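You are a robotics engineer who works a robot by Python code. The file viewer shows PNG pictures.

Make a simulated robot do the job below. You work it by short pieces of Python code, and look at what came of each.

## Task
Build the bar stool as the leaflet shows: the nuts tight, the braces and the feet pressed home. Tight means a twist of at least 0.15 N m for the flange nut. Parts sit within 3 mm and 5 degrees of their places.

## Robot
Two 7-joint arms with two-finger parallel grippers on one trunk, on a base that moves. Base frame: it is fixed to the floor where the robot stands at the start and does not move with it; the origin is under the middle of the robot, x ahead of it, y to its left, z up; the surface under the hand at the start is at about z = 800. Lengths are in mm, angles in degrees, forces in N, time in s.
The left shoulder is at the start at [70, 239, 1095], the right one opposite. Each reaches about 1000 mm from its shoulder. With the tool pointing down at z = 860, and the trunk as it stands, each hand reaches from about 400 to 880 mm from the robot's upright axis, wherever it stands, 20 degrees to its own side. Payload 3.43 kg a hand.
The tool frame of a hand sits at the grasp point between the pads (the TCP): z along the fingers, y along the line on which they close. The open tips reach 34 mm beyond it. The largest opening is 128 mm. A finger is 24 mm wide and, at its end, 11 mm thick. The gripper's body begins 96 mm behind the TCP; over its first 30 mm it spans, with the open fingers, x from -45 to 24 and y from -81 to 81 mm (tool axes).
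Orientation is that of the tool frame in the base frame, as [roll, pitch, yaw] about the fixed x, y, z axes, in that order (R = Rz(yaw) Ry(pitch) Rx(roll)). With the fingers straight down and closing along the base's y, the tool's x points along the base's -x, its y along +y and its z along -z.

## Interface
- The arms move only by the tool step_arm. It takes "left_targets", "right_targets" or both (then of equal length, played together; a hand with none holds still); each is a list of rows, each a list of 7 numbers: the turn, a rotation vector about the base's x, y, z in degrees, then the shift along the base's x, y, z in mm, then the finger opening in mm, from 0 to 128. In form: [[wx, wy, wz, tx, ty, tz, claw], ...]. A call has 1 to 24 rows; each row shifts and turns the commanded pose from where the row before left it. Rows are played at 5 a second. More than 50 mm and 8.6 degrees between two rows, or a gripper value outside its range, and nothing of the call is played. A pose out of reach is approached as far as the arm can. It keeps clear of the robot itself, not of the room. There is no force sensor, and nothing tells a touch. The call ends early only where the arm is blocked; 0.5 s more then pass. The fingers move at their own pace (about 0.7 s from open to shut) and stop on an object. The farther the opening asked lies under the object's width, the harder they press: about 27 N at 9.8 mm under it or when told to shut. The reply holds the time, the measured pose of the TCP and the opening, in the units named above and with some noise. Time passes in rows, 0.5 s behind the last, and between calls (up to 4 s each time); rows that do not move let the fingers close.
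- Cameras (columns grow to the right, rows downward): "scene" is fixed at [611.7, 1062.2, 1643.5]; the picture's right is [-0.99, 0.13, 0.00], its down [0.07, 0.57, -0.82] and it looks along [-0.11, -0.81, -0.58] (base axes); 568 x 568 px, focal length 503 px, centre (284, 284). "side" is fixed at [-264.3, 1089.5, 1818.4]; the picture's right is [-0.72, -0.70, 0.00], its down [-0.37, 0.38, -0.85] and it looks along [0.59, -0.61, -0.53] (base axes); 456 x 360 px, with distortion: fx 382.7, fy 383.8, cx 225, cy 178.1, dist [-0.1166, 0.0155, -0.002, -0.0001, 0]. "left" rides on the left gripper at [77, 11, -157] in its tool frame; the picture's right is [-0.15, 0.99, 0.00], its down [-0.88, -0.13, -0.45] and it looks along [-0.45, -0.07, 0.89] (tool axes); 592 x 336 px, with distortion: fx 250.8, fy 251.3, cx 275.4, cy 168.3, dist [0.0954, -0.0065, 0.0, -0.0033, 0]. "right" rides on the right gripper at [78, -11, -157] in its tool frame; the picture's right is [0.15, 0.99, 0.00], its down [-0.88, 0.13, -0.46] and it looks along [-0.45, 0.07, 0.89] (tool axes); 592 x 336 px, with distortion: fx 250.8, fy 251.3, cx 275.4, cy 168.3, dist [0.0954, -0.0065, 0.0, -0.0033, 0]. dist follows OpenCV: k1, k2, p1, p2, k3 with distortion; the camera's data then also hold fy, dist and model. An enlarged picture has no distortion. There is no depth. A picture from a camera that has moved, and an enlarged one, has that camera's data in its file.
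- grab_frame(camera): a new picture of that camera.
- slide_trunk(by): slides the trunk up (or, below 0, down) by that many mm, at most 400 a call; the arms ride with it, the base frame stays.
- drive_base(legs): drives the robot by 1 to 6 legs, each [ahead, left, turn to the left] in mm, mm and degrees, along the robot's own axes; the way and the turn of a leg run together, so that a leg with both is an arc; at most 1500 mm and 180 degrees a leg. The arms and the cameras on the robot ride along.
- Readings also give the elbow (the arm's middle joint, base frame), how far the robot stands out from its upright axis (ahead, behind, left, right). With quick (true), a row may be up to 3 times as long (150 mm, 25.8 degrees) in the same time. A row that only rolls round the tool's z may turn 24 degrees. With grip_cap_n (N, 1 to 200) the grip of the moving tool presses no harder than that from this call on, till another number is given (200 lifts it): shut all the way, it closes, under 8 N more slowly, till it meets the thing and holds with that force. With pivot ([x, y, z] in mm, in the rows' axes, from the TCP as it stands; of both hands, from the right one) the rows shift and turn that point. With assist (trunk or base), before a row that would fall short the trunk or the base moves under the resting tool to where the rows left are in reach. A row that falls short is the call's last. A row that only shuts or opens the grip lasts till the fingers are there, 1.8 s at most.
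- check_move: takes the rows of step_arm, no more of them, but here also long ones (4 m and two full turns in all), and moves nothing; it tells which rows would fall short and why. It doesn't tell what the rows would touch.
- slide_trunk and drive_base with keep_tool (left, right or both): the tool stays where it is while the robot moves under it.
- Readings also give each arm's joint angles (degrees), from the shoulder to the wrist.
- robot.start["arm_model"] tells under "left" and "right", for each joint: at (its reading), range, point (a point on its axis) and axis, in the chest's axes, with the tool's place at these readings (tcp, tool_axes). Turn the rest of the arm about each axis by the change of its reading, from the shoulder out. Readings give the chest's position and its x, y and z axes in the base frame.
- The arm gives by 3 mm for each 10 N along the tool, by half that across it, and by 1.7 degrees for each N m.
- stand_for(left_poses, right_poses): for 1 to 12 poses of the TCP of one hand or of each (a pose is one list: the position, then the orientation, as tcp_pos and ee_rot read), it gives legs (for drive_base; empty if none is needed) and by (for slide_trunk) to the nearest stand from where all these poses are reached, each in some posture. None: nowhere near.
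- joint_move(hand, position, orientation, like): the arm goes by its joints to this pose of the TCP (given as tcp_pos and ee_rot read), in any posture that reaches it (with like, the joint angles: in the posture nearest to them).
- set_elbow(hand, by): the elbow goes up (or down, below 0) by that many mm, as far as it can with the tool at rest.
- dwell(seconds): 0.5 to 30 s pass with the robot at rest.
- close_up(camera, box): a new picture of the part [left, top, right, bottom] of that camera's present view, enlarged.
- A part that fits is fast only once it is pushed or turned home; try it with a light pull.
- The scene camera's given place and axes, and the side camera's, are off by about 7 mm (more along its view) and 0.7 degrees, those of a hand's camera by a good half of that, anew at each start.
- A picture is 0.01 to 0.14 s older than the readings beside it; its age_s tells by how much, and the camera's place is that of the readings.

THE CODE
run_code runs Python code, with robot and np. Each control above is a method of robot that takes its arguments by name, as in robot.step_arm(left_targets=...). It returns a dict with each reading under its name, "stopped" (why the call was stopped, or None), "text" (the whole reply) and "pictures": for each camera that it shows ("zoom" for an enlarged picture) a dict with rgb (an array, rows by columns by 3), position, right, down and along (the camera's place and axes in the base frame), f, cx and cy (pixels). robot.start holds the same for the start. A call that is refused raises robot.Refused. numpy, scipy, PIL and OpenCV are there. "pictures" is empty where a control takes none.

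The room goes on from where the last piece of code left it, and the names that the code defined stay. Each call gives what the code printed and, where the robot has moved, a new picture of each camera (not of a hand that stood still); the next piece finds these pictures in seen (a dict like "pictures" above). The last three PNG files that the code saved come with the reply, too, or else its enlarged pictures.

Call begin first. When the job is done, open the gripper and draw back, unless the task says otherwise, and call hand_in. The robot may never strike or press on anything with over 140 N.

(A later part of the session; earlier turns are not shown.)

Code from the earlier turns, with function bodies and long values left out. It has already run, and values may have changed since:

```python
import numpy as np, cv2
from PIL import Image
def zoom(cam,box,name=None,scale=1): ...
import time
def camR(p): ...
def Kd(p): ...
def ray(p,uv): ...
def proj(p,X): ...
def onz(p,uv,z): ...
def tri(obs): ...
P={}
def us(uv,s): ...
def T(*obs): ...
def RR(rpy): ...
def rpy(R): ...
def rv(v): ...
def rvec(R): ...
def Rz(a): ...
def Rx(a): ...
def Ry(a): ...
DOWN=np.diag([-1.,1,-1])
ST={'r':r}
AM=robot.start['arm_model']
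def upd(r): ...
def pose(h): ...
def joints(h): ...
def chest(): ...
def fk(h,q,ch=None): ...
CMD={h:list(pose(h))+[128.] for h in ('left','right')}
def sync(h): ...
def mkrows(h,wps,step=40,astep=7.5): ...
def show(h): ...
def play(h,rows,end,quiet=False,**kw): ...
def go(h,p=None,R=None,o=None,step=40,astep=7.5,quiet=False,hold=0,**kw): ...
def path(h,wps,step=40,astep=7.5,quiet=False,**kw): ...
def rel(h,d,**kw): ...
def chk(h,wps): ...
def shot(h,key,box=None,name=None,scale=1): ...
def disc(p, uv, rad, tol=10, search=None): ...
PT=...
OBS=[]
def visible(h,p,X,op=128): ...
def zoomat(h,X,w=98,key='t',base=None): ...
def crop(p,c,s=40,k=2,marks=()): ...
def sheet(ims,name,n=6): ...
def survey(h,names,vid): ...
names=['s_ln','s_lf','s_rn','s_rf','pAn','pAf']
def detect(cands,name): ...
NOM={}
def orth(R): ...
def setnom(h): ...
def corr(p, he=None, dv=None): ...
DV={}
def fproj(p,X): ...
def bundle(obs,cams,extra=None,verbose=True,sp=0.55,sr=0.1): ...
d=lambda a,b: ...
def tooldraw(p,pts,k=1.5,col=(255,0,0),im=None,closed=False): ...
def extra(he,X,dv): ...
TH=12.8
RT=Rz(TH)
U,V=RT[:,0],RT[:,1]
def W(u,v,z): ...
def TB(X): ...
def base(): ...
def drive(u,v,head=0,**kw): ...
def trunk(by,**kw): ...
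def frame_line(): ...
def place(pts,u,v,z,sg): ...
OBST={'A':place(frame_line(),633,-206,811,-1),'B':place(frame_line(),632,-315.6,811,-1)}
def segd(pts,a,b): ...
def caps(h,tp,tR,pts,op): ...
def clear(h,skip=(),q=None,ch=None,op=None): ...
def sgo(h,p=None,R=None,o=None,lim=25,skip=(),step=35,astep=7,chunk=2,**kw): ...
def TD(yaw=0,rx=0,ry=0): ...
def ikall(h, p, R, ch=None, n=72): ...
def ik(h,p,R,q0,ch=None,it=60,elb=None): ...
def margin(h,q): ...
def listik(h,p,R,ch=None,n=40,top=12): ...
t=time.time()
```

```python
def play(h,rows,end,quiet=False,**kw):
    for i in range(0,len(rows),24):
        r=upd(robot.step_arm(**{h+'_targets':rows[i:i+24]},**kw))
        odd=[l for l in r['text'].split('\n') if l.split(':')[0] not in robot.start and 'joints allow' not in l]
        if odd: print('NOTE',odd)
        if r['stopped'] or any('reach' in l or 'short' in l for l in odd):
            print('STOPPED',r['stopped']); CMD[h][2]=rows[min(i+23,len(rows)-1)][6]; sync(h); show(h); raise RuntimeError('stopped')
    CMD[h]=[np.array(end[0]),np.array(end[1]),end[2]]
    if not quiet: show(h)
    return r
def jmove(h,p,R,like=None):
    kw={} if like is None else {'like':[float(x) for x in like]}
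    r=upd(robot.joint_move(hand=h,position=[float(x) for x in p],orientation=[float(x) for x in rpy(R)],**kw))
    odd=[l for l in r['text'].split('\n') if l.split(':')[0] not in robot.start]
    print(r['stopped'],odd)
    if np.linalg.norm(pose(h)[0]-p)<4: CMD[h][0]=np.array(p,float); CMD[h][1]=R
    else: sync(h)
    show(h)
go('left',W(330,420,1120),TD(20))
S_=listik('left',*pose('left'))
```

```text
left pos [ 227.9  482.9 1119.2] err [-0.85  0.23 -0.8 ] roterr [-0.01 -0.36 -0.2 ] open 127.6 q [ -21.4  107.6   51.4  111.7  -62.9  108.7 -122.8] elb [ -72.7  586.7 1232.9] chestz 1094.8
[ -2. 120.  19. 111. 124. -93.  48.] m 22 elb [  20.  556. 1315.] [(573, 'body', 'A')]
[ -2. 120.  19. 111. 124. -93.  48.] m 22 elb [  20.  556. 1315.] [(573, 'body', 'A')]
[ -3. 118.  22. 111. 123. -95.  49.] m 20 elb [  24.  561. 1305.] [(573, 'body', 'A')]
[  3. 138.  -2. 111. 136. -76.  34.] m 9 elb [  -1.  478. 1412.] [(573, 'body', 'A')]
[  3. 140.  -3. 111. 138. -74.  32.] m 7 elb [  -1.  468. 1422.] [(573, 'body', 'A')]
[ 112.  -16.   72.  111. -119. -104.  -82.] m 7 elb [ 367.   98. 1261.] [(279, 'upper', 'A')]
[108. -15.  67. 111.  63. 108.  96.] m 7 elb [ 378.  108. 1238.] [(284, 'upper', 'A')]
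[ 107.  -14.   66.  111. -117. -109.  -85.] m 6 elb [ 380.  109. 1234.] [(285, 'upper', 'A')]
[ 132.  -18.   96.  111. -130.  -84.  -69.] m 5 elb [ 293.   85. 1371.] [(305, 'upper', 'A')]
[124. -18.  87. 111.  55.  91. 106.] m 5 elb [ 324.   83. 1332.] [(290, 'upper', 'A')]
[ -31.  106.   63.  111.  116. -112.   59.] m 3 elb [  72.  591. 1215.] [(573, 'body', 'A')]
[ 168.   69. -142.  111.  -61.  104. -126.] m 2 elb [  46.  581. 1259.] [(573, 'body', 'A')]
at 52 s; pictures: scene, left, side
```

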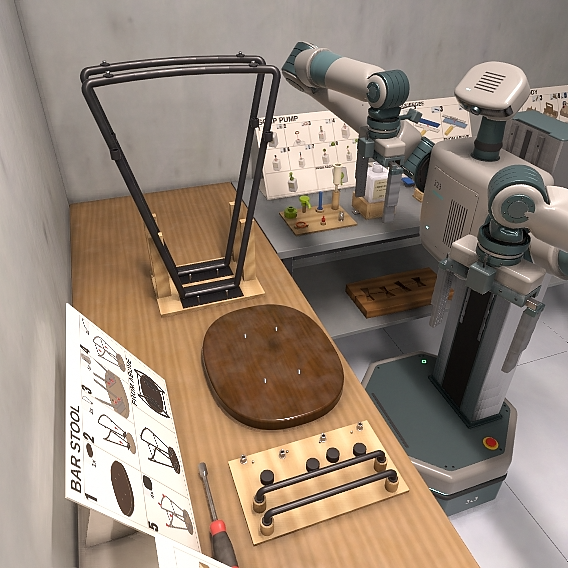

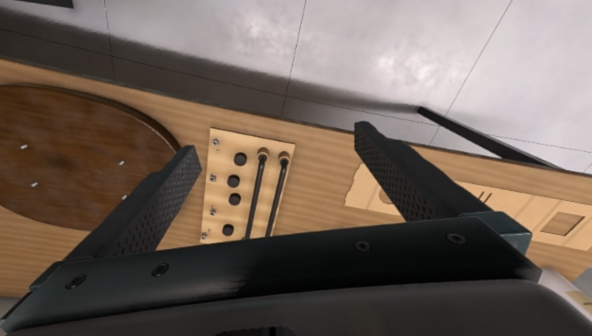

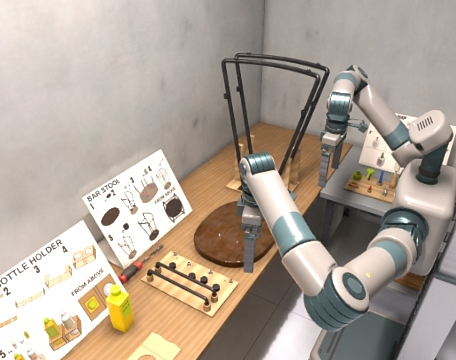

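```python
pt=W(400,330,1100); Rt=TD(10)
q1=ik('left',pt,Rt,[135,45,-115,105,-60,95,-130]); print(q1)
q0=joints('left')
for s_ in np.linspace(0,1,9):
    a=fk('left',q0+(q1-q0)*s_); print(np.round(TB(a[0])),np.round(TB(a[2][3])),np.round(a[1][:,2],2))
try:
    jmove('left',pt,Rt,q1)
except robot.Refused as e: print('refused',e)
```

```text
[ 140.91   59.92 -118.5   108.9   -62.18   98.51 -124.82]
[ 326.  420. 1120.] [  59.  589. 1231.] [ 0.01  0.   -1.  ]
[ 304.  457. 1098.] [  14.  605. 1197.] [ 0.05 -0.09 -0.99]
[ 298.  466. 1065.] [  -2.  615. 1150.] [ 0.09 -0.21 -0.97]
[ 312.  449. 1035.] [  14.  617. 1108.] [ 0.11 -0.31 -0.94]
[ 338.  413. 1019.] [  53.  612. 1086.] [ 0.09 -0.38 -0.92]
[ 366.  369. 1020.] [ 102.  601. 1093.] [ 0.05 -0.39 -0.92]
[ 387.  333. 1036.] [ 143.  585. 1132.] [ 0.02 -0.32 -0.95]
[ 399.  317. 1063.] [ 162.  566. 1196.] [-0.   -0.18 -0.98]
[ 400.  330. 1100.] [ 146.  544. 1271.] [-0.  0. -1.]
None []
left pos [ 316.9  410.1 1100.7] err [-0.05 -0.32  0.7 ] roterr [-0.37 -0.16  0.1 ] open 127.6 q [ 136.1   61.4 -111.3  109.5  -63.5  101.4 -122.8] elb [  27.8  569.2 1257.4] chestz 1096.0
at 60 s; pictures: scene, left, side
```

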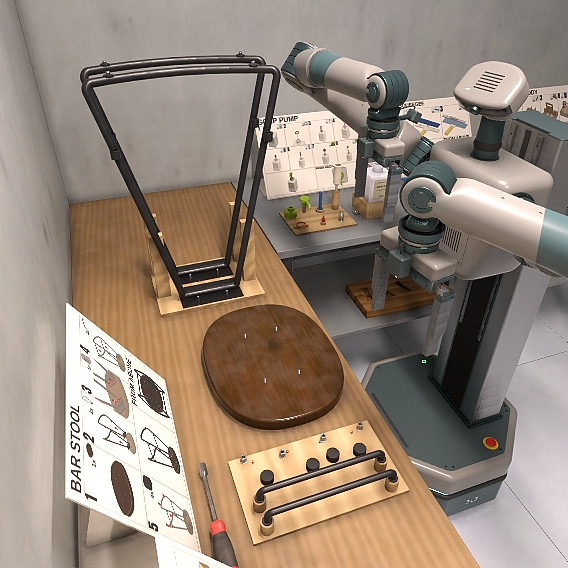

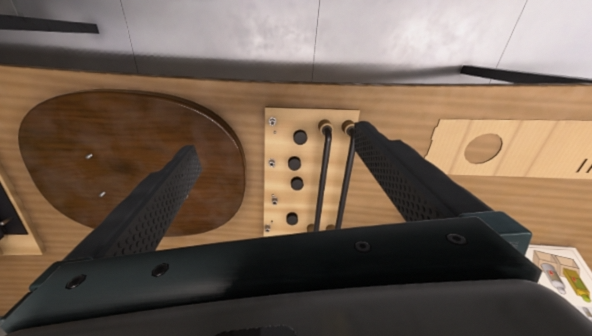

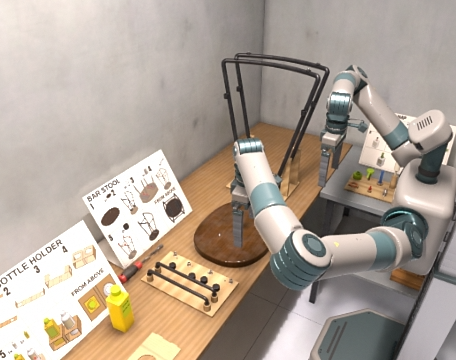

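```python
sgo('left',W(600,150,980),TD(0))
CAND=survey('left',names,'L9')
sgo('left',W(690,-90,930),TD(0,-20))
CAND+=survey('left',names+['pBn','pBf'],'L10')
shot('left','t',None,'a.png',2)
p=zoomat('left',W(633,-215,820),220,'A1'); Image.fromarray(p['rgb']).resize((1184,670),Image.LANCZOS).save('b.png')
DET=detect(CAND,'c.png')
```

```text
left pos [551.2 277.6 980.1] err [-0.66 -1.6   0.1 ] roterr [-0.1  -0.02  0.  ] open 127.6 q [ 113.3   29.8 -111.2   81.   -68.8   84.4 -133. ] elb [ 252.1  438.8 1238.2] chestz 1096.6
   table [599.   148.58 980.1 ] min clear (298, 'f2', 'A') now [(298, 'f2', 'A'), (310, 'body', 'A')]
left pos [692.4  64.1 929.9] err [-0.39 -1.01 -0.1 ] roterr [ 0.08  0.12 -0.2 ] open 127.6 q [  98.9    3.7 -101.3   44.2  -60.6   76.3 -142.3] elb [ 358.9  267.4 1155.3] chestz 1093.3
   table [689.39 -90.89 929.9 ] min clear (58, 'f2', 'A') now [(58, 'f2', 'A'), (110, 'body', 'A')]
at 70 s; pictures: scene, left, side, a.png, b.png, c.png
```

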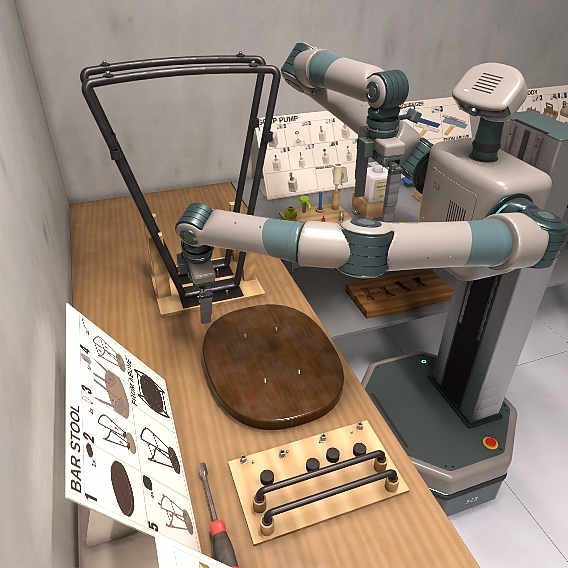

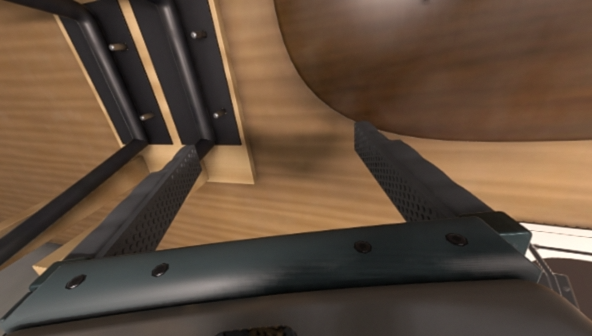

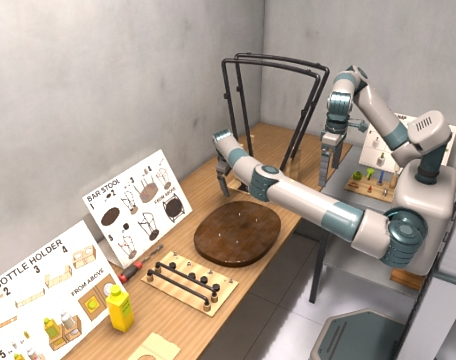

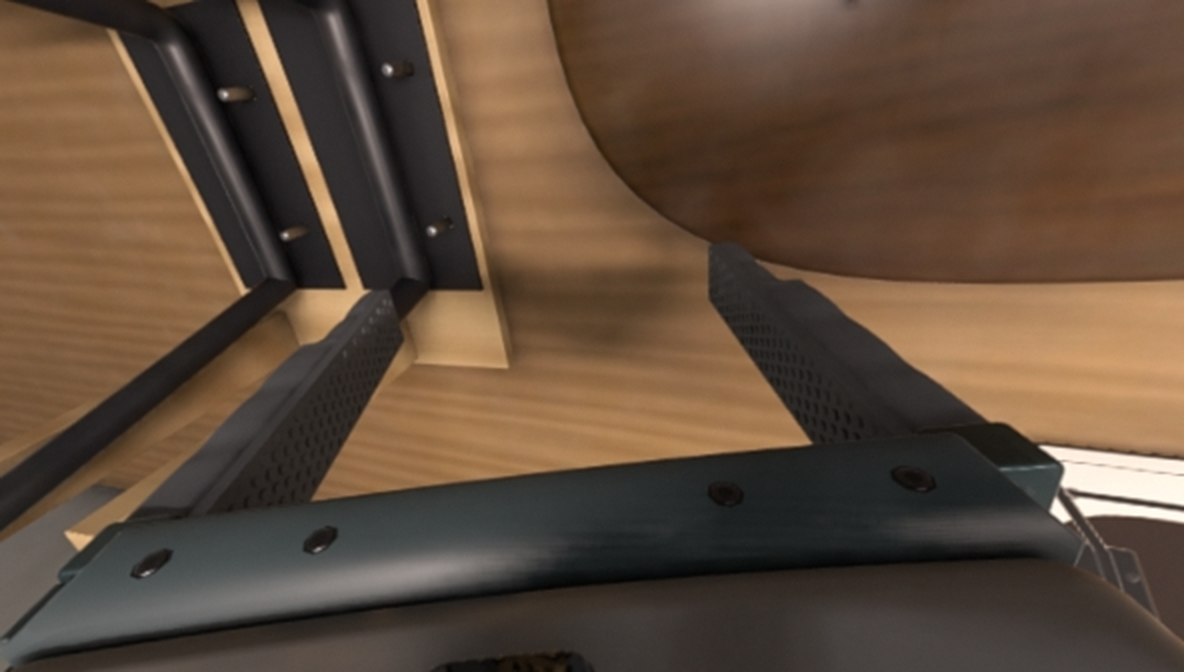

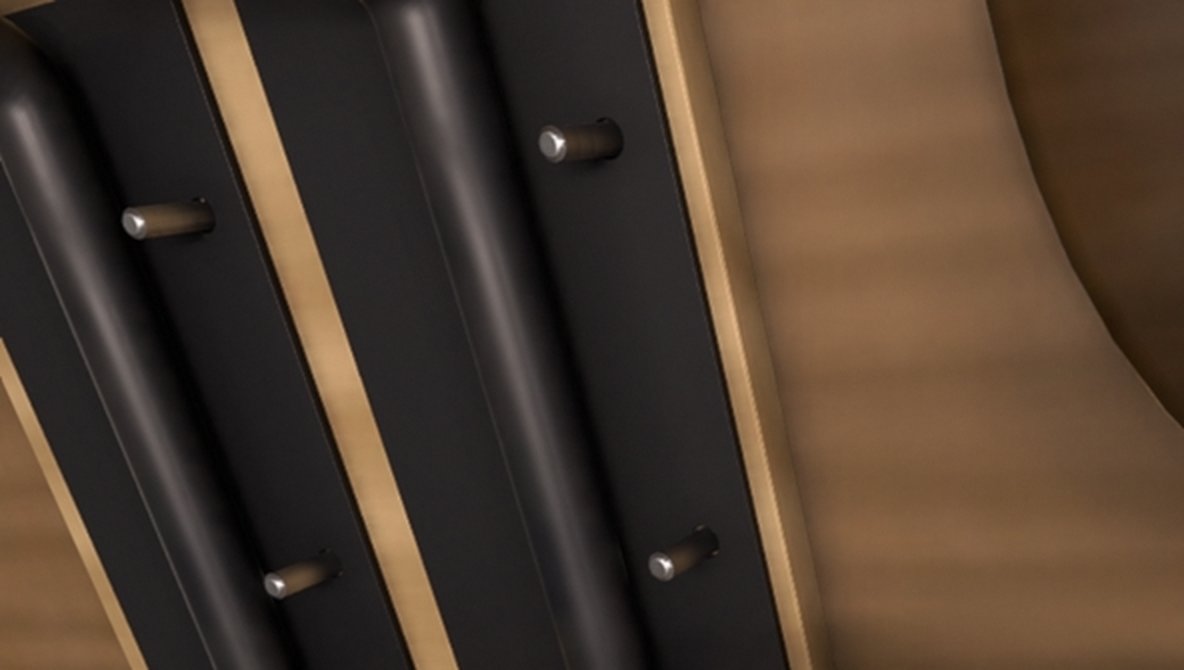

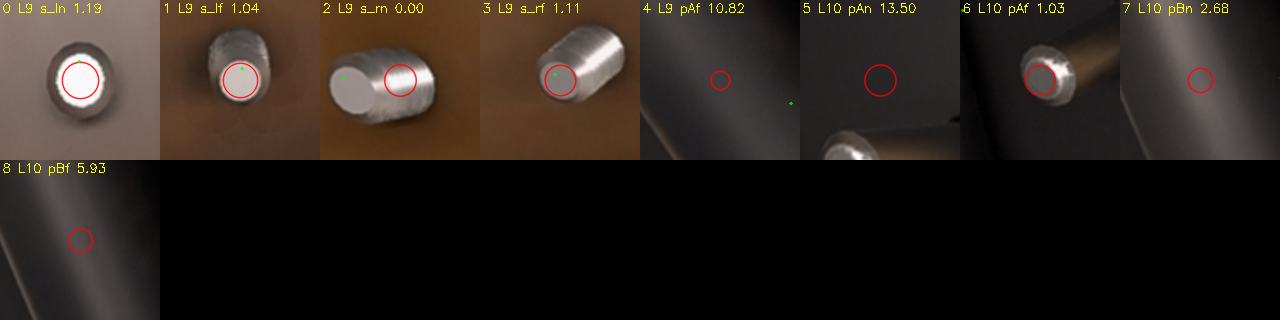

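```python
for i in (0,1,3): OBS.append((*CAND[i],P[CAND[i][0]+CAND[i][1]],DET[i]))
OBS.append((*CAND[2],P['L9s_rn'],DET[2]+np.array([-24.5,5])))
for n,uv in [('pAn',(549,144)),('pAf',(660,566)),('pBn',(131,222)),('pBf',(274,584))]:
    OBS.append(('L10',n,P['A1'],us(uv,2)))
    PT[n]=onz(corr(P['A1']),us(uv,2),838)
sgo('left',W(560,-80,930),TD(-20,-10),hold=0) if False else sgo('left',W(560,-60,930),TD(0,-10))
shot('left','L11',None,'a.png',2)
p=zoomat('left',W(633,-250,820),200,'A2'); Image.fromarray(p['rgb']).resize((1184,670),Image.LANCZOS).save('b.png')
```

```text
left pos [560.   66.  930.5] err [0.62 0.44 0.5 ] roterr [-0.29 -0.07  0.1 ] open 127.6 q [ 108.8   15.1 -109.2   84.   -65.7   69.3 -116.9] elb [ 317.9  344.8 1222.7] chestz 1095.7
   table [560.71 -59.71 930.5 ] min clear (81, 'f2', 'A') now [(81, 'f2', 'A'), (118, 'body', 'A')]
at 72 s; pictures: scene, left, side, a.png, b.png
```

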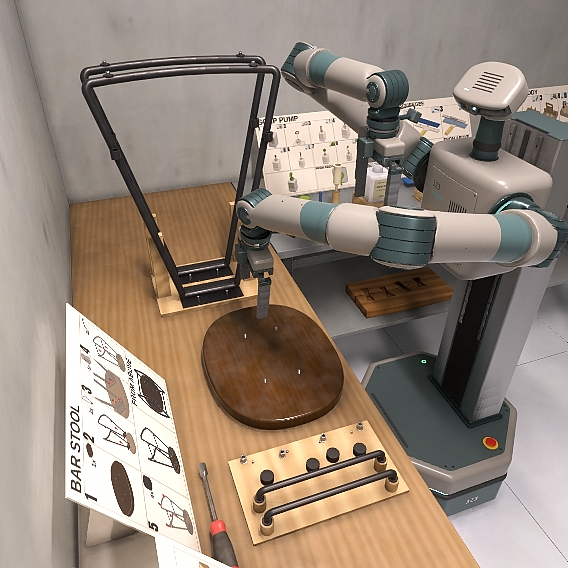

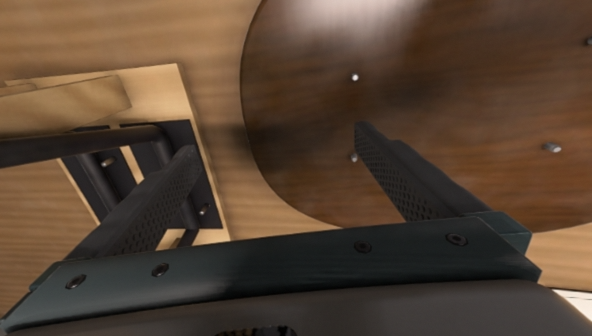

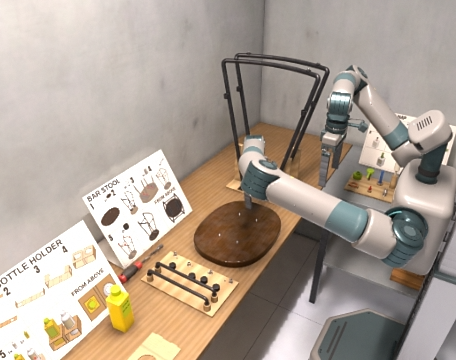

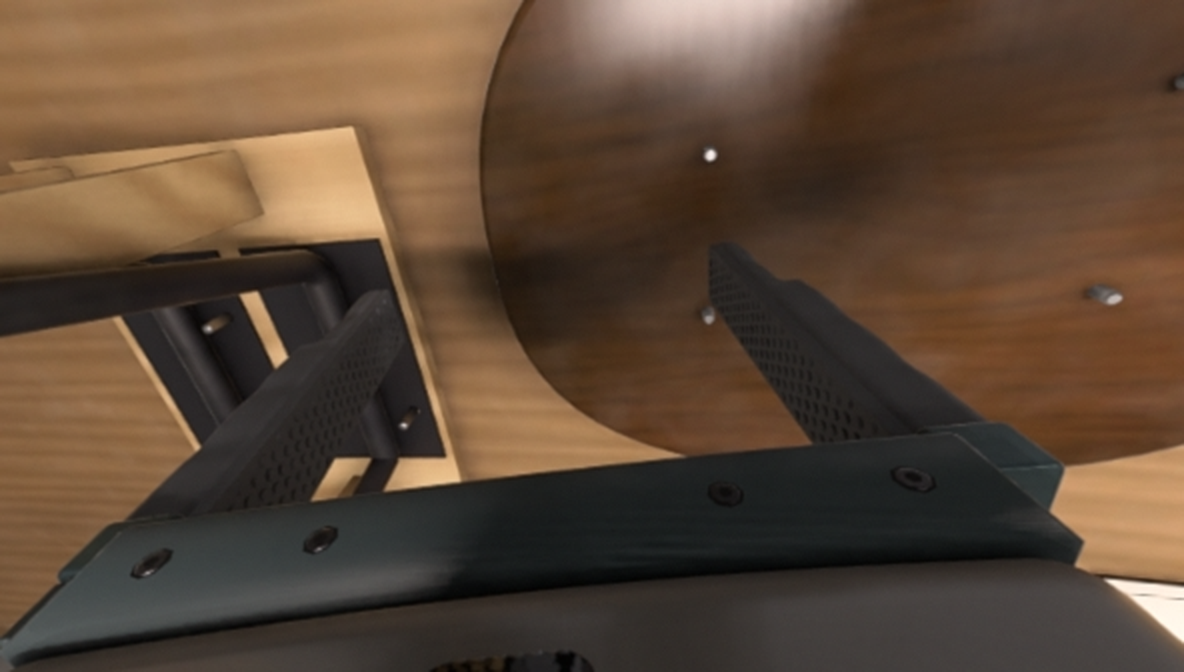

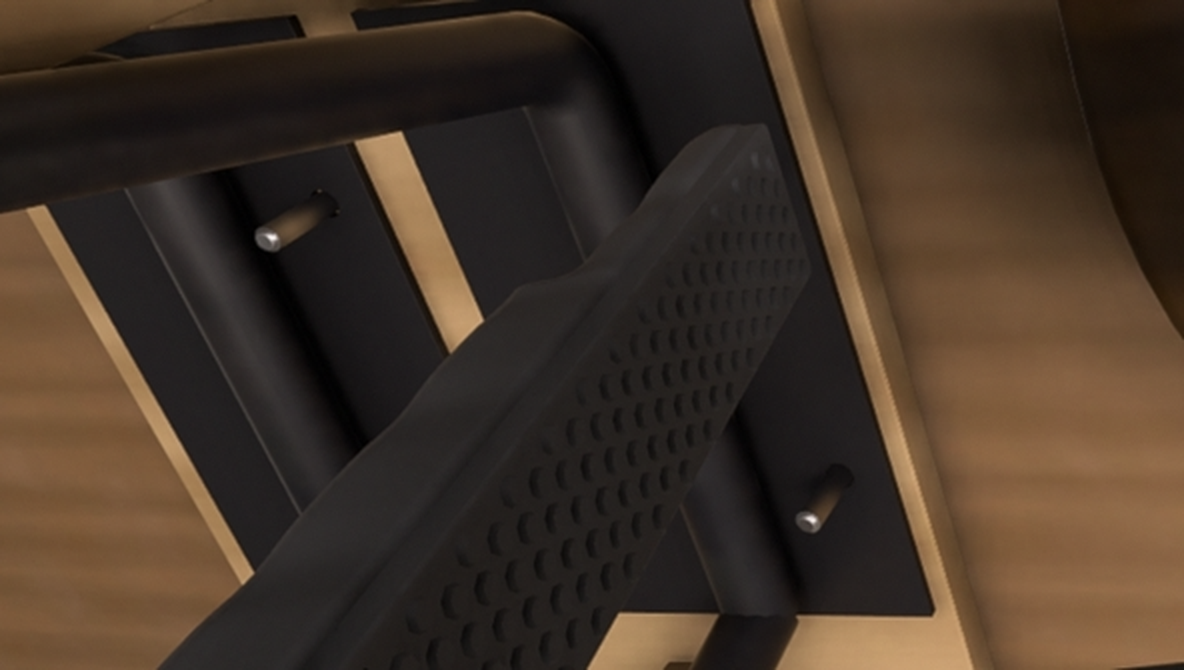

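```python
OBS.append(('L11','pAf',P['A2'],us((807,522),2))); OBS.append(('L11','pBn',P['A2'],us((266,238),2)))
CAND=survey('left',['s_rn','s_lf'],'L11')
sgo('left',W(480,100,1000),TD(0)); sgo('left',W(330,330,1080),TD(0))
PT.update({'gAf':np.array([838.25,-115.08,1398.6]),'gAn':np.array([521.78,-184.54,1398.3]),'gBf':np.array([861.86,-223.02,1398.8]),'gBn':np.array([545.22,-292.45,1398.1])})
FC=[]
for c,w in(('scene',94),('side',76)):
    b=shot(c,c+'0')
    for n in ['s_ln','s_lf','s_rn','s_rf','pAn','pAf','pBn','pBf','gAf','gAn','gBf','gBn']:
        zoomat(c,PT[n],w,c+n,b); FC.append((c,n))
def gridcrop(p,c,s=40,k=2.5,txt='',marks=()):
    c=np.round(np.array(c)/10)*10
    im=crop(p,c,s,k,marks); n=im.shape[0]
    for t in range(-int(s)//10*10,int(s)+1,10):
        a=int(round((t+s)*k)); L_=10 if t==0 else 4
        cv2.line(im,(a,n-L_),(a,n),(0,255,255),1); cv2.line(im,(0,a),(L_,a),(0,255,255),1)
    cv2.putText(im,'%s c=%d,%d'%(txt,c[0],c[1]),(2,12),0,0.4,(255,255,0),1); return im,c
ims=[];CC=[]
for c,n in FC:
    p=P[c+n]; im,cc=gridcrop(p,proj(p,PT[n])[0],50,2,c+' '+n); ims.append(im); CC.append(cc)
sheet(ims,'a.png',6)
DET=detect(CAND,'b.png')
```

```text
left pos [445.5 205.7 999. ] err [-0.42  1.84 -1.  ] roterr [-0.05 -0.22  0.1 ] open 127.6 q [ 121.8   32.6 -112.2  104.9  -65.4   80.  -114.6] elb [ 211.2  448.4 1283.8] chestz 1092.9
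   table [480.   101.89 999.  ] min clear (134, 'f2', 'A') now [(249, 'body', 'A'), (252, 'f2', 'A')]
left pos [ 246.6  394.8 1078.6] err [-2.09 -0.11 -1.4 ] roterr [-0.15 -0.24  0.1 ] open 127.6 q [ 141.1   68.4 -112.6  122.4  -61.4  101.8 -126.2] elb [ -24.   583.6 1231.7] chestz 1094.9
   table [ 327.94  330.36 1078.6 ] min clear (301, 'body', 'A') now [(485, 'body', 'A'), (499, 'f2', 'A')]
at 79 s; pictures: scene, left, side, a.png, b.png
```

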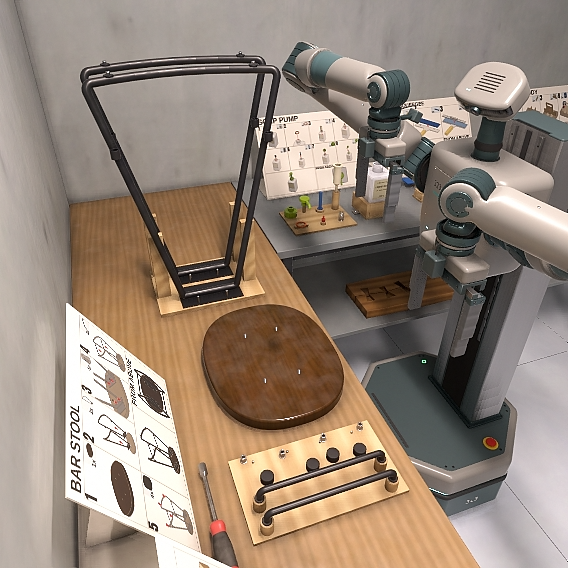

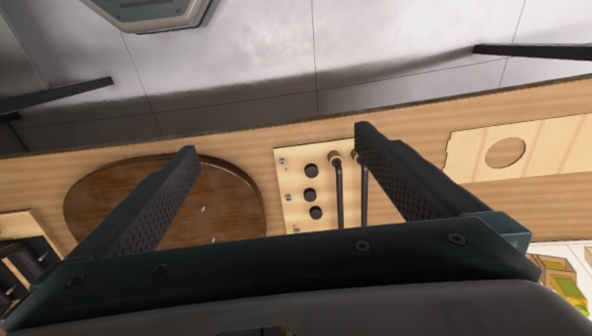

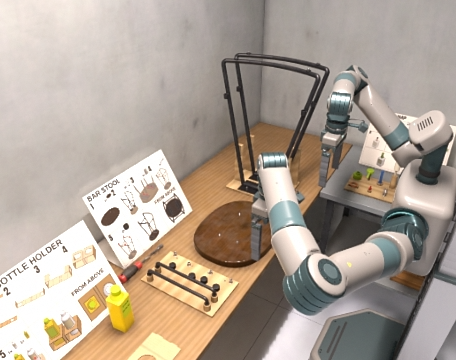

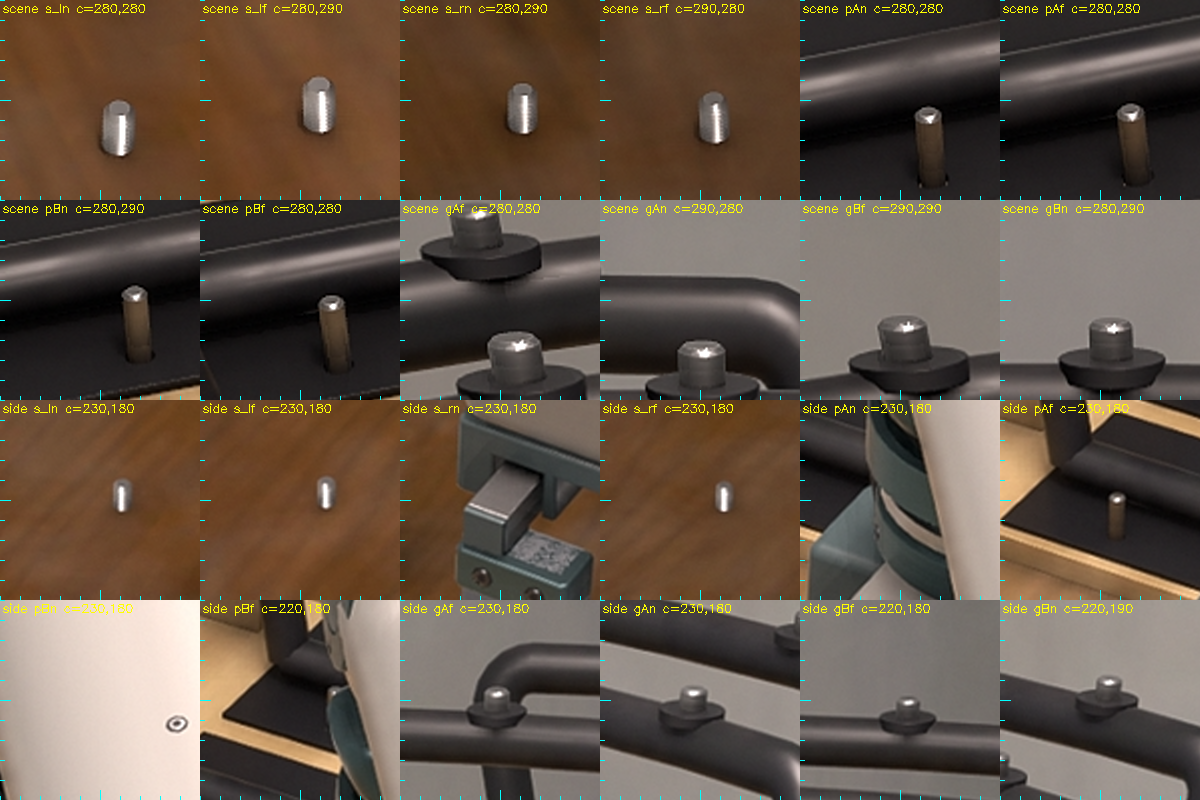

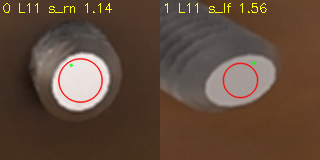

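```python
for i in (0,1): OBS.append((*CAND[i],P[CAND[i][0]+CAND[i][1]],DET[i]))
rd={0:(119,106),1:(319,83),2:(522,89),3:(713,98),4:(928,112),5:(1130,109),6:(134,291),7:(331,300),8:(514,338),9:(701,346),10:(902,321),11:(1111,323),12:(122,483),13:(326,481),15:(724,486),17:(1117,496),20:(496,691),21:(694,690),22:(908,700),23:(1109,679)}
for i,xy in rd.items():
    c,n=FC[i]; OBS.append((c,n,P[c+n],np.array(xy)%200/2-50+CC[i],0.8))
P['s2']['cam']='side'
for n,uv in [('pAn',(378,496)),('pBf',(336,347)),('pBn',(478,391))]: OBS.append(('side',n,P['s2'],us(uv,2),0.8))
def extra2(he,X,dv):
    r=extra(he,X,dv)
    r+=[(X[n][2]-X['pAn'][2])/0.2 for n in('pAf','pBn','pBf')]+[(X[n][2]-X['gAn'][2])/0.4 for n in('gAf','gBn','gBf')]
    for f_ in 'AB':
        m=(X['g'+f_+'n']+X['g'+f_+'f']-X['p'+f_+'n']-X['p'+f_+'f'])/2; r.append(m@U/0.7)
    return r
s=bundle(OBS,['left','scene','side'],extra2)
for n in PT: print(n,TB(PT[n]))
for v in ('L9','L10','L11'): print(DV[v])
```

```text
left [ 1.33  1.18 -1.29  0.13 -0.07  0.  ] +- [0.39 0.39 0.4  0.09 0.1  0.09]
scene [3.31 3.23 8.36 0.25 0.36 0.38] +- [2.25 2.13 3.16 0.12 0.06 0.11]
side [ 1.67  2.55 -2.99  0.12  0.    0.21] +- [3.21 3.1  3.96 0.13 0.09 0.11]
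gAf [ 847.39 -110.99 1394.79] +- [1.24 2.56 1.26]
gAn [ 530.66 -182.78 1394.77] +- [0.79 2.56 1.24]
gBf [ 871.65 -218.81 1394.67] +- [1.35 2.78 1.28]
gBn [ 554.66 -290.04 1394.78] +- [0.93 2.71 1.25]
pAf [706.88 -44.03 832.69] +- [0.7  0.73 0.91]
pAn [628.73 -61.94 832.67] +- [0.58 0.82 0.92]
pBf [ 730.96 -151.61  832.67] +- [0.87 1.12 0.94]
pBn [ 652.75 -169.27  832.67] +- [0.75 1.12 0.93]
s_lf [555.26 287.68 840.5 ] +- [0.28 0.28 0.62]
s_ln [476.98 269.96 840.42] +- [0.27 0.29 0.62]
s_rf [589.72 135.23 840.52] +- [0.31 0.28 0.63]
s_rn [511.45 117.54 840.43] +- [0.26 0.3  0.62]
rms 0.35861134051311183 worst [('L5', 's_rf', [1.5, 0.2]), ('L5', 's_rn', [-0.9, 0.1]), ('L4', 's_lf', [0.8, -0.5]), ('L4', 's_ln', [-0.8, 0.6])] cost 72.2603388660664 dof 104
s_ln [524.93 157.58 840.42]
s_lf [605.2  157.51 840.5 ]
s_rn [524.78   1.31 840.43]
s_rf [605.03   1.22 840.52]
pAn [ 599.38 -199.7   832.67]
pAf [ 679.55 -199.54  832.69]
pBn [ 599.03 -309.68  832.67]
pBf [ 679.2  -309.79  832.67]
gAf [ 801.74 -295.97 1394.79]
gAn [ 476.98 -295.81 1394.77]
gBf [ 801.51 -406.49 1394.67]
gBn [ 476.62 -405.72 1394.78]
[-0.19 -0.32 -0.6   0.03  0.    0.07]
[-0.24  0.67 -0.6   0.09 -0.   -0.01]
[-0.02 -0.94  0.94 -0.12 -0.06  0.11]
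at 79 s; pictures: none, as the robot has not moved
```

```python
for k in('c0','c1','c2'): P[k]['cam']='scene'
for k in('s1','s2'): P[k]['cam']='side'
def T(*obs):
    X,e=tri([(corr(P[k],dv=DV.get(P[k].get('vid'))),us(uv,s)) for k,uv,s in obs]); return TB(X),e
def Zp(k,uv,s,z): return TB(onz(corr(P[k],dv=DV.get(P[k].get('vid'))),us(uv,s),z))
P['A1']['vid']='L10';P['A2']['vid']='L11'
print('near in',T(('c1',(674,555),1.6),('s2',(451,570),2)))
print('far in',T(('c1',(280,634),1.6),('A2',(932,611),2)))
for z in (811,): print('out',Zp('s2',(532,478),2,z),Zp('s2',(229,381),2,z),Zp('A2',(353,9),2,z))
print('base',T(('c1',(811,540),1.6),('s2',(561,622),2)))
print('post top',T(('c1',(737,66),1.6),('s2',(656,184),2)))
print('sockA far',T(('c0',(257,365),1.6),('s1',(161,333),2)))
from scipy.interpolate import splprep,splev
def draw(p,lines,k=1.0,cols=None,gain=1.0):
    q=corr(p,dv=DV.get(p.get('vid'))); im=cv2.resize(p['rgb'],None,fx=k,fy=k,interpolation=cv2.INTER_CUBIC)
    if gain!=1: im=(255*(im/255.)**(1/gain)).astype(np.uint8)
    for i,L_ in enumerate(lines):
        uv=(proj(q,L_)+.5)*k-.5; cv2.polylines(im,[(uv*16).astype(np.int32)],False,(cols[i] if cols else (255,0,0)),1,cv2.LINE_AA,4)
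    return im
def fl(ub=72,wb=24,zb=12,ut=215,wt=77,zt=566,wm=118):
    t=np.linspace(-1,1,41); top=np.c_[ut*t,wm-(wm-wt)*t**2,np.full(41,zt)]
    return np.vstack([[[ub,wb,zb],[-ub,wb,zb]],top,[[ub,wb,zb]]])
LA=place(fl(),639.4,-199.6,808,-1); LB=place(fl(),639.1,-309.7,808,-1)
shot('scene','c3',[60,30,300,330]); shot('side','s3',[190,40,350,210])
Image.fromarray(draw(P['c3'],[LA,LB],2,gain=1.5)).save('a.png'); Image.fromarray(draw(P['s3'],[LA,LB],2.6,gain=1.5)).save('b.png')
Image.fromarray(draw(P['A1'],[LA,LB],2,gain=1.5)).save('c.png')
```

```text
near in (array([ 554.43, -188.55,  812.23]), array([0.48, 0.48]))
far in (array([ 723.73, -187.03,  813.32]), array([0.54, 0.54]))
out [ 555.61 -282.54  811.  ] [ 726.09 -283.12  811.  ] [ 554.56 -282.03  811.  ]
base (array([ 494.49, -182.7 ,  808.91]), array([0.09, 0.09]))
post top (array([ 498.95, -259.33, 1003.33]), array([1.03, 1.03]))
sockA far (array([ 819.01, -240.87, 1242.87]), array([0.49, 0.49]))
at 79 s; pictures: a.png, b.png, c.png
```

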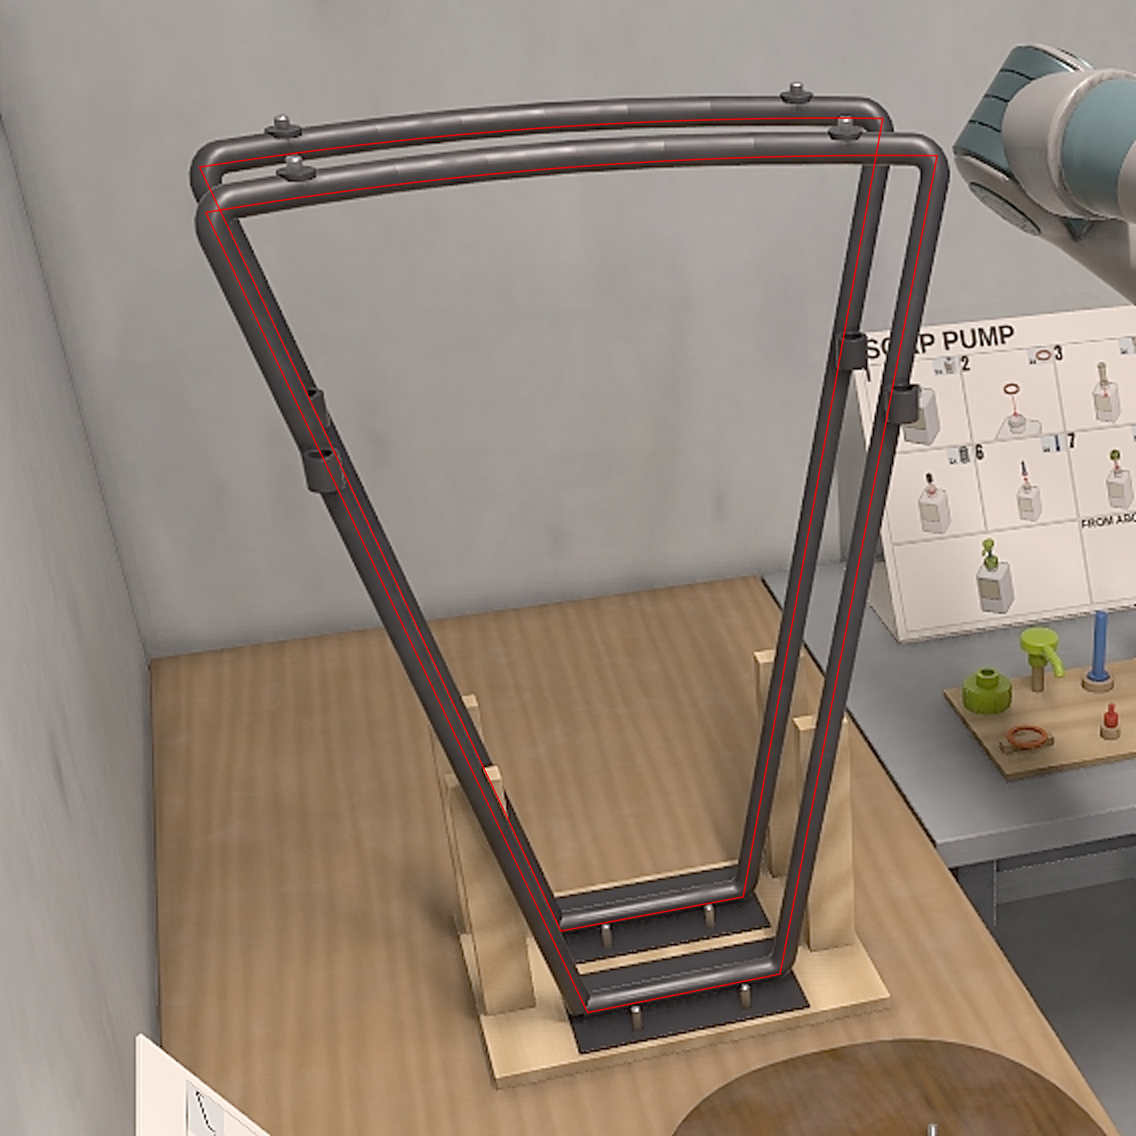

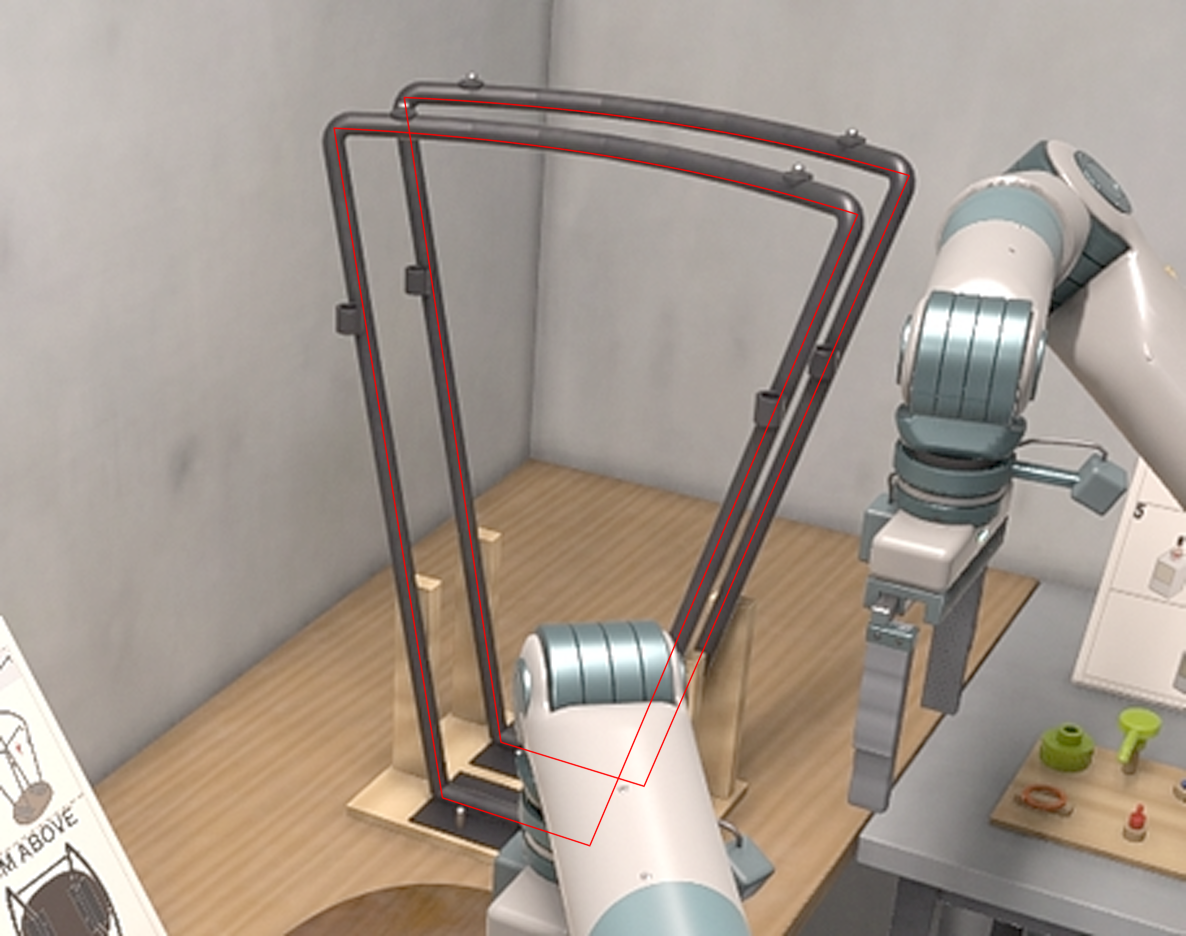

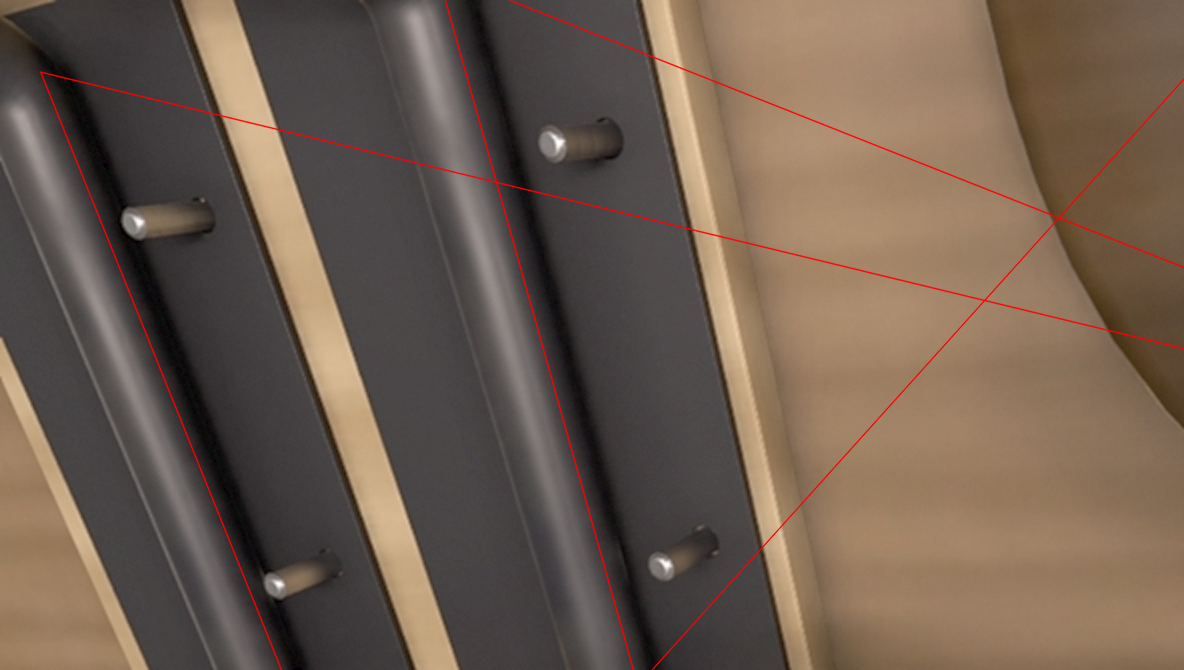

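```python
def frame_line():
    leg=np.linspace([72,30,13],[215,78,567],24); t=np.linspace(-1,1,25)
    top=np.c_[215*t,120-42*t**2,np.full(25,567.)]
    return np.vstack([leg,leg*[-1,1,1],top,np.linspace([-72,30,13],[72,30,13],8),[[180,41,424],[-180,41,424],[162,96,578],[-162,96,578]]])
OBST={'A':place(frame_line(),639.4,-199.6,810,-1),'B':place(frame_line(),639.1,-309.7,810,-1)}
def chat(u,v,z=1460,head=0): return W(u+4.5,v,z),Rz(TH+head)
for bu,bv in [(0,80),(-20,120)]:
    ch=chat(bu,bv); print('base',bu,bv)
    q=np.array([127,14,-81,100,-50,90,-78.])
    for nm,p_,yaw in [('A',W(639,-319,1385),0),('Aup',W(639,-319,1470),0),('mid',W(600,-50,1470),0),('rot',W(600,50,1470),90),('rot',W(580,150,1470),135),('rot',W(565,276,1470),180),('put',W(565,276,1400),180),('B',W(639,-429,1385),0),('Bput',W(565,-118,1400),0)]:
        if nm=='B': q=np.array([127,14,-81,100,-50,90,-78.])
        q2=ik('right',p_,TD(yaw),q,ch)
        if q2 is None: print(nm,None); continue
        q=q2; print(nm,np.round(q),np.round(TB(fk('right',q,ch)[2][3])),clear('right',('f1','f2'),q,ch)[:1])
```

```text
base 0 80
A [ 106.   52.  -90.   85.  -81.  103. -145.] [ 352. -477. 1539.] [(80, 'body', 'A')]
Aup [ 112.   48.  -88.   78.  -79.  111. -148.] [ 358. -458. 1579.] [(140, 'upper', 'B')]
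mid [ 112.   27.  -86.   89.  -70.  104. -115.] [ 436. -330. 1612.] [(137, 'upper', 'A')]
rot None
rot None
rot [ 126.  -15. -109.   57.  -45.   88.   65.] [ 404.  -21. 1694.] [(254, 'upper', 'A')]
put [ 123.  -14. -112.   65.  -48.   80.   69.] [ 421.  -28. 1671.] [(241, 'upper', 'A')]
B [ 105.   57.  -89.   75.  -85.  105. -161.] [ 322. -503. 1529.] [(80, 'body', 'B')]
Bput [ 106.   39.  -86.  104.  -74.  101. -113.] [ 408. -408. 1563.] [(107, 'upper', 'B')]
base -20 120
A [ 105.   51.  -90.   77.  -83.  104. -153.] [ 333. -436. 1537.] [(80, 'body', 'A')]
Aup [ 112.   48.  -89.   70.  -82.  112. -156.] [ 341. -416. 1578.] [(142, 'upper', 'B')]
mid [ 111.   30.  -85.   86.  -72.  106. -121.] [ 410. -310. 1602.] [(139, 'upper', 'A')]
rot None
rot None
rot [ 124.  -10. -107.   61.  -50.   89.   65.] [ 400.  -19. 1689.] [(273, 'upper', 'A')]
put [ 121.   -9. -110.   68.  -53.   82.   68.] [ 417.  -27. 1665.] [(257, 'upper', 'A')]
B [ 105.   55.  -89.   65.  -88.  105. -170.] [ 314. -454. 1530.] [(80, 'body', 'B')]
Bput [ 106.   42.  -85.  101.  -76.  103. -120.] [ 376. -386. 1554.] [(107, 'upper', 'B')]
at 79 s; pictures: none, as the robot has not moved
```

```python
trunk(360)
drive(0,80)
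for h in('left','right'): show(h); print(TB(pose(h)[0]),TB(ST['r'][h+'_elbow']),clear(h))
sgo('left',W(330,560,1250),TD(30))
sgo('right',W(480,-150,1490),TD(0))
sgo('right',W(639,-319,1470),TD(0))
setnom('right') if False else None
shot('right','R0',None,'a.png',2)
```

```text
stopped None [-73.5, -66.7, 1455.2] [-936.0, 4.0]
stopped None base [ 5.25 84.03  0.  ] -0.40000000000000036
left pos [ 308.3  541.4 1440.1] err [0. 0. 0.] roterr [0. 0. 0.] open 127.6 q [ 141.3   68.3 -112.5  122.5  -61.2  101.9 -126. ] elb [  42.3  734.  1593.2] chestz 1454.7
[ 420.58  459.64 1440.1 ] [ 203.87  706.39 1593.2 ] [(621, 'upper', 'A'), (633, 'f2', 'A')]
right pos [ 331.8  175.6 1501.9] err [0. 0. 0.] roterr [0. 0. 0.] open 128.0 q [127.2  14.7 -81.4 113.9 -49.9  90.6 -77.7] elb [ 445.4 -143.  1713.7] chestz 1454.7
[ 362.46   97.73 1501.9 ] [ 402.65 -238.12 1713.7 ] [(213, 'upper', 'A'), (257, 'upper', 'B')]
left pos [ 197.7  620.4 1250.6] err [-0.03  1.21  0.6 ] roterr [-0.2   0.22 -0.3 ] open 127.6 q [ 128.    98.7 -117.   137.1  -85.8  101.2 -109.8] elb [-112.8  740.2 1422.2] chestz 1454.0
   table [ 330.24  561.18 1250.6 ] min clear (620, 'upper', 'A') now [(621, 'upper', 'A'), (717, 'upper', 'B')]
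right pos [ 499.3  -38.8 1489.9] err [-2.    1.13 -0.1 ] roterr [-0.1  -0.02  0.3 ] open 128.0 q [ 121.7   45.8  -86.8  111.9  -59.2  104.8 -109.6] elb [ 432.3 -356.8 1625.3] chestz 1454.1
   table [ 478.3  -148.45 1489.9 ] min clear (86, 'f2', 'A') now [(86, 'f2', 'A'), (175, 'f2', 'B')]
right pos [ 695.6 -167.5 1467.4] err [ 1.81  2.   -2.6 ] roterr [-0.02  0.1   0.4 ] open 128.0 q [ 119.4   47.6  -99.4   77.5  -73.3  106.2 -149.8] elb [ 432.1 -366.8 1600.9] chestz 1453.8
   table [ 641.2  -317.45 1467.4 ] min clear (53, 'f2', 'A') now [(55, 'f2', 'B'), (71, 'f2', 'A')]
at 103 s; pictures: scene, right, left, side, a.png
```

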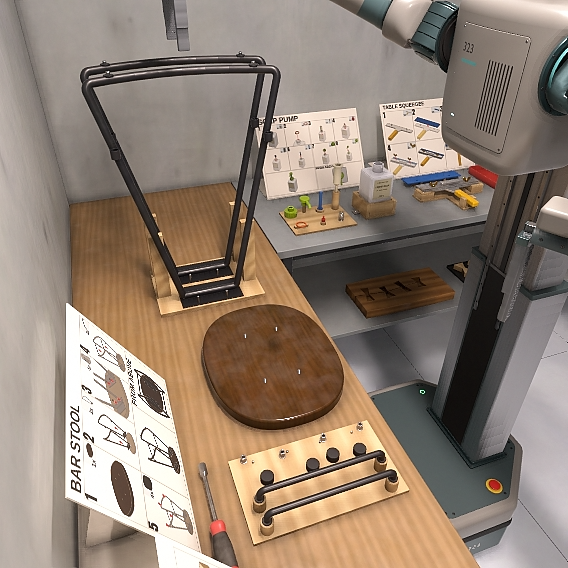

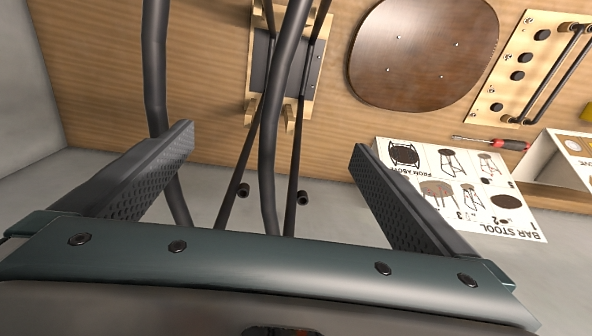

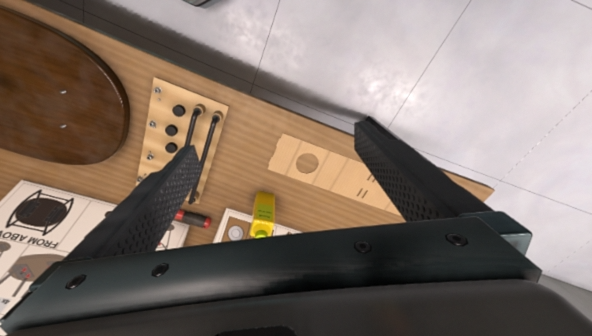

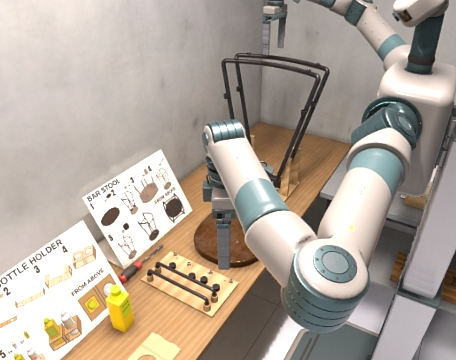

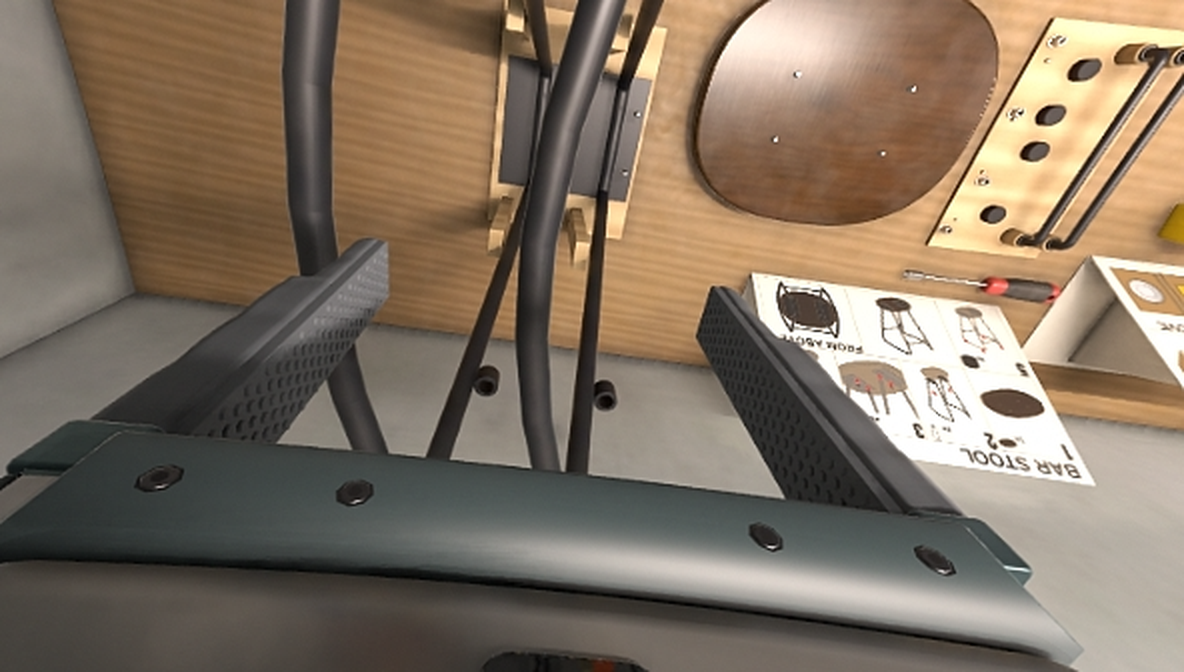

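```python
setnom('right'); print(NOM['right'])
p=shot('right','t',[365,130,555,245]); Image.fromarray(p['rgb'][::-1,::-1]).resize((1184,670),Image.LANCZOS).save('a.png')
CAND=survey('right',['s_ln','s_lf','s_rn','s_rf','pAn','pAf'],'R1')
ims=[];CC=[]
for c,n in CAND:
    p=P[c+n]; im,cc=gridcrop(p,proj(p,PT[n])[0],30,200/60,c+' '+n); ims.append(im); CC.append(cc)
sheet(ims,'b.png',6)
ims=[]
for j,b in enumerate([[140,105,238,161],[310,130,408,186]]):
    p=shot('right','G128_%d'%j,b); p['op']=ST['r']['right_opening']; im=None
    for sg in(-1,1):
        y=sg*p['op']/2
        im=tooldraw(p,[[12,y,0],[12,y,34],[-12,y,34],[-12,y,0]],1,(255,0,0),im)
    ims.append(im)
sheet(ims,'c.png',2)
```

```text
(array([  78.27,  -12.42, -157.26]), array([[ 0.14, -0.88, -0.45],
       [ 0.99,  0.13,  0.07],
       [ 0.  , -0.46,  0.89]]))
at 103 s; pictures: a.png, b.png, c.png
```

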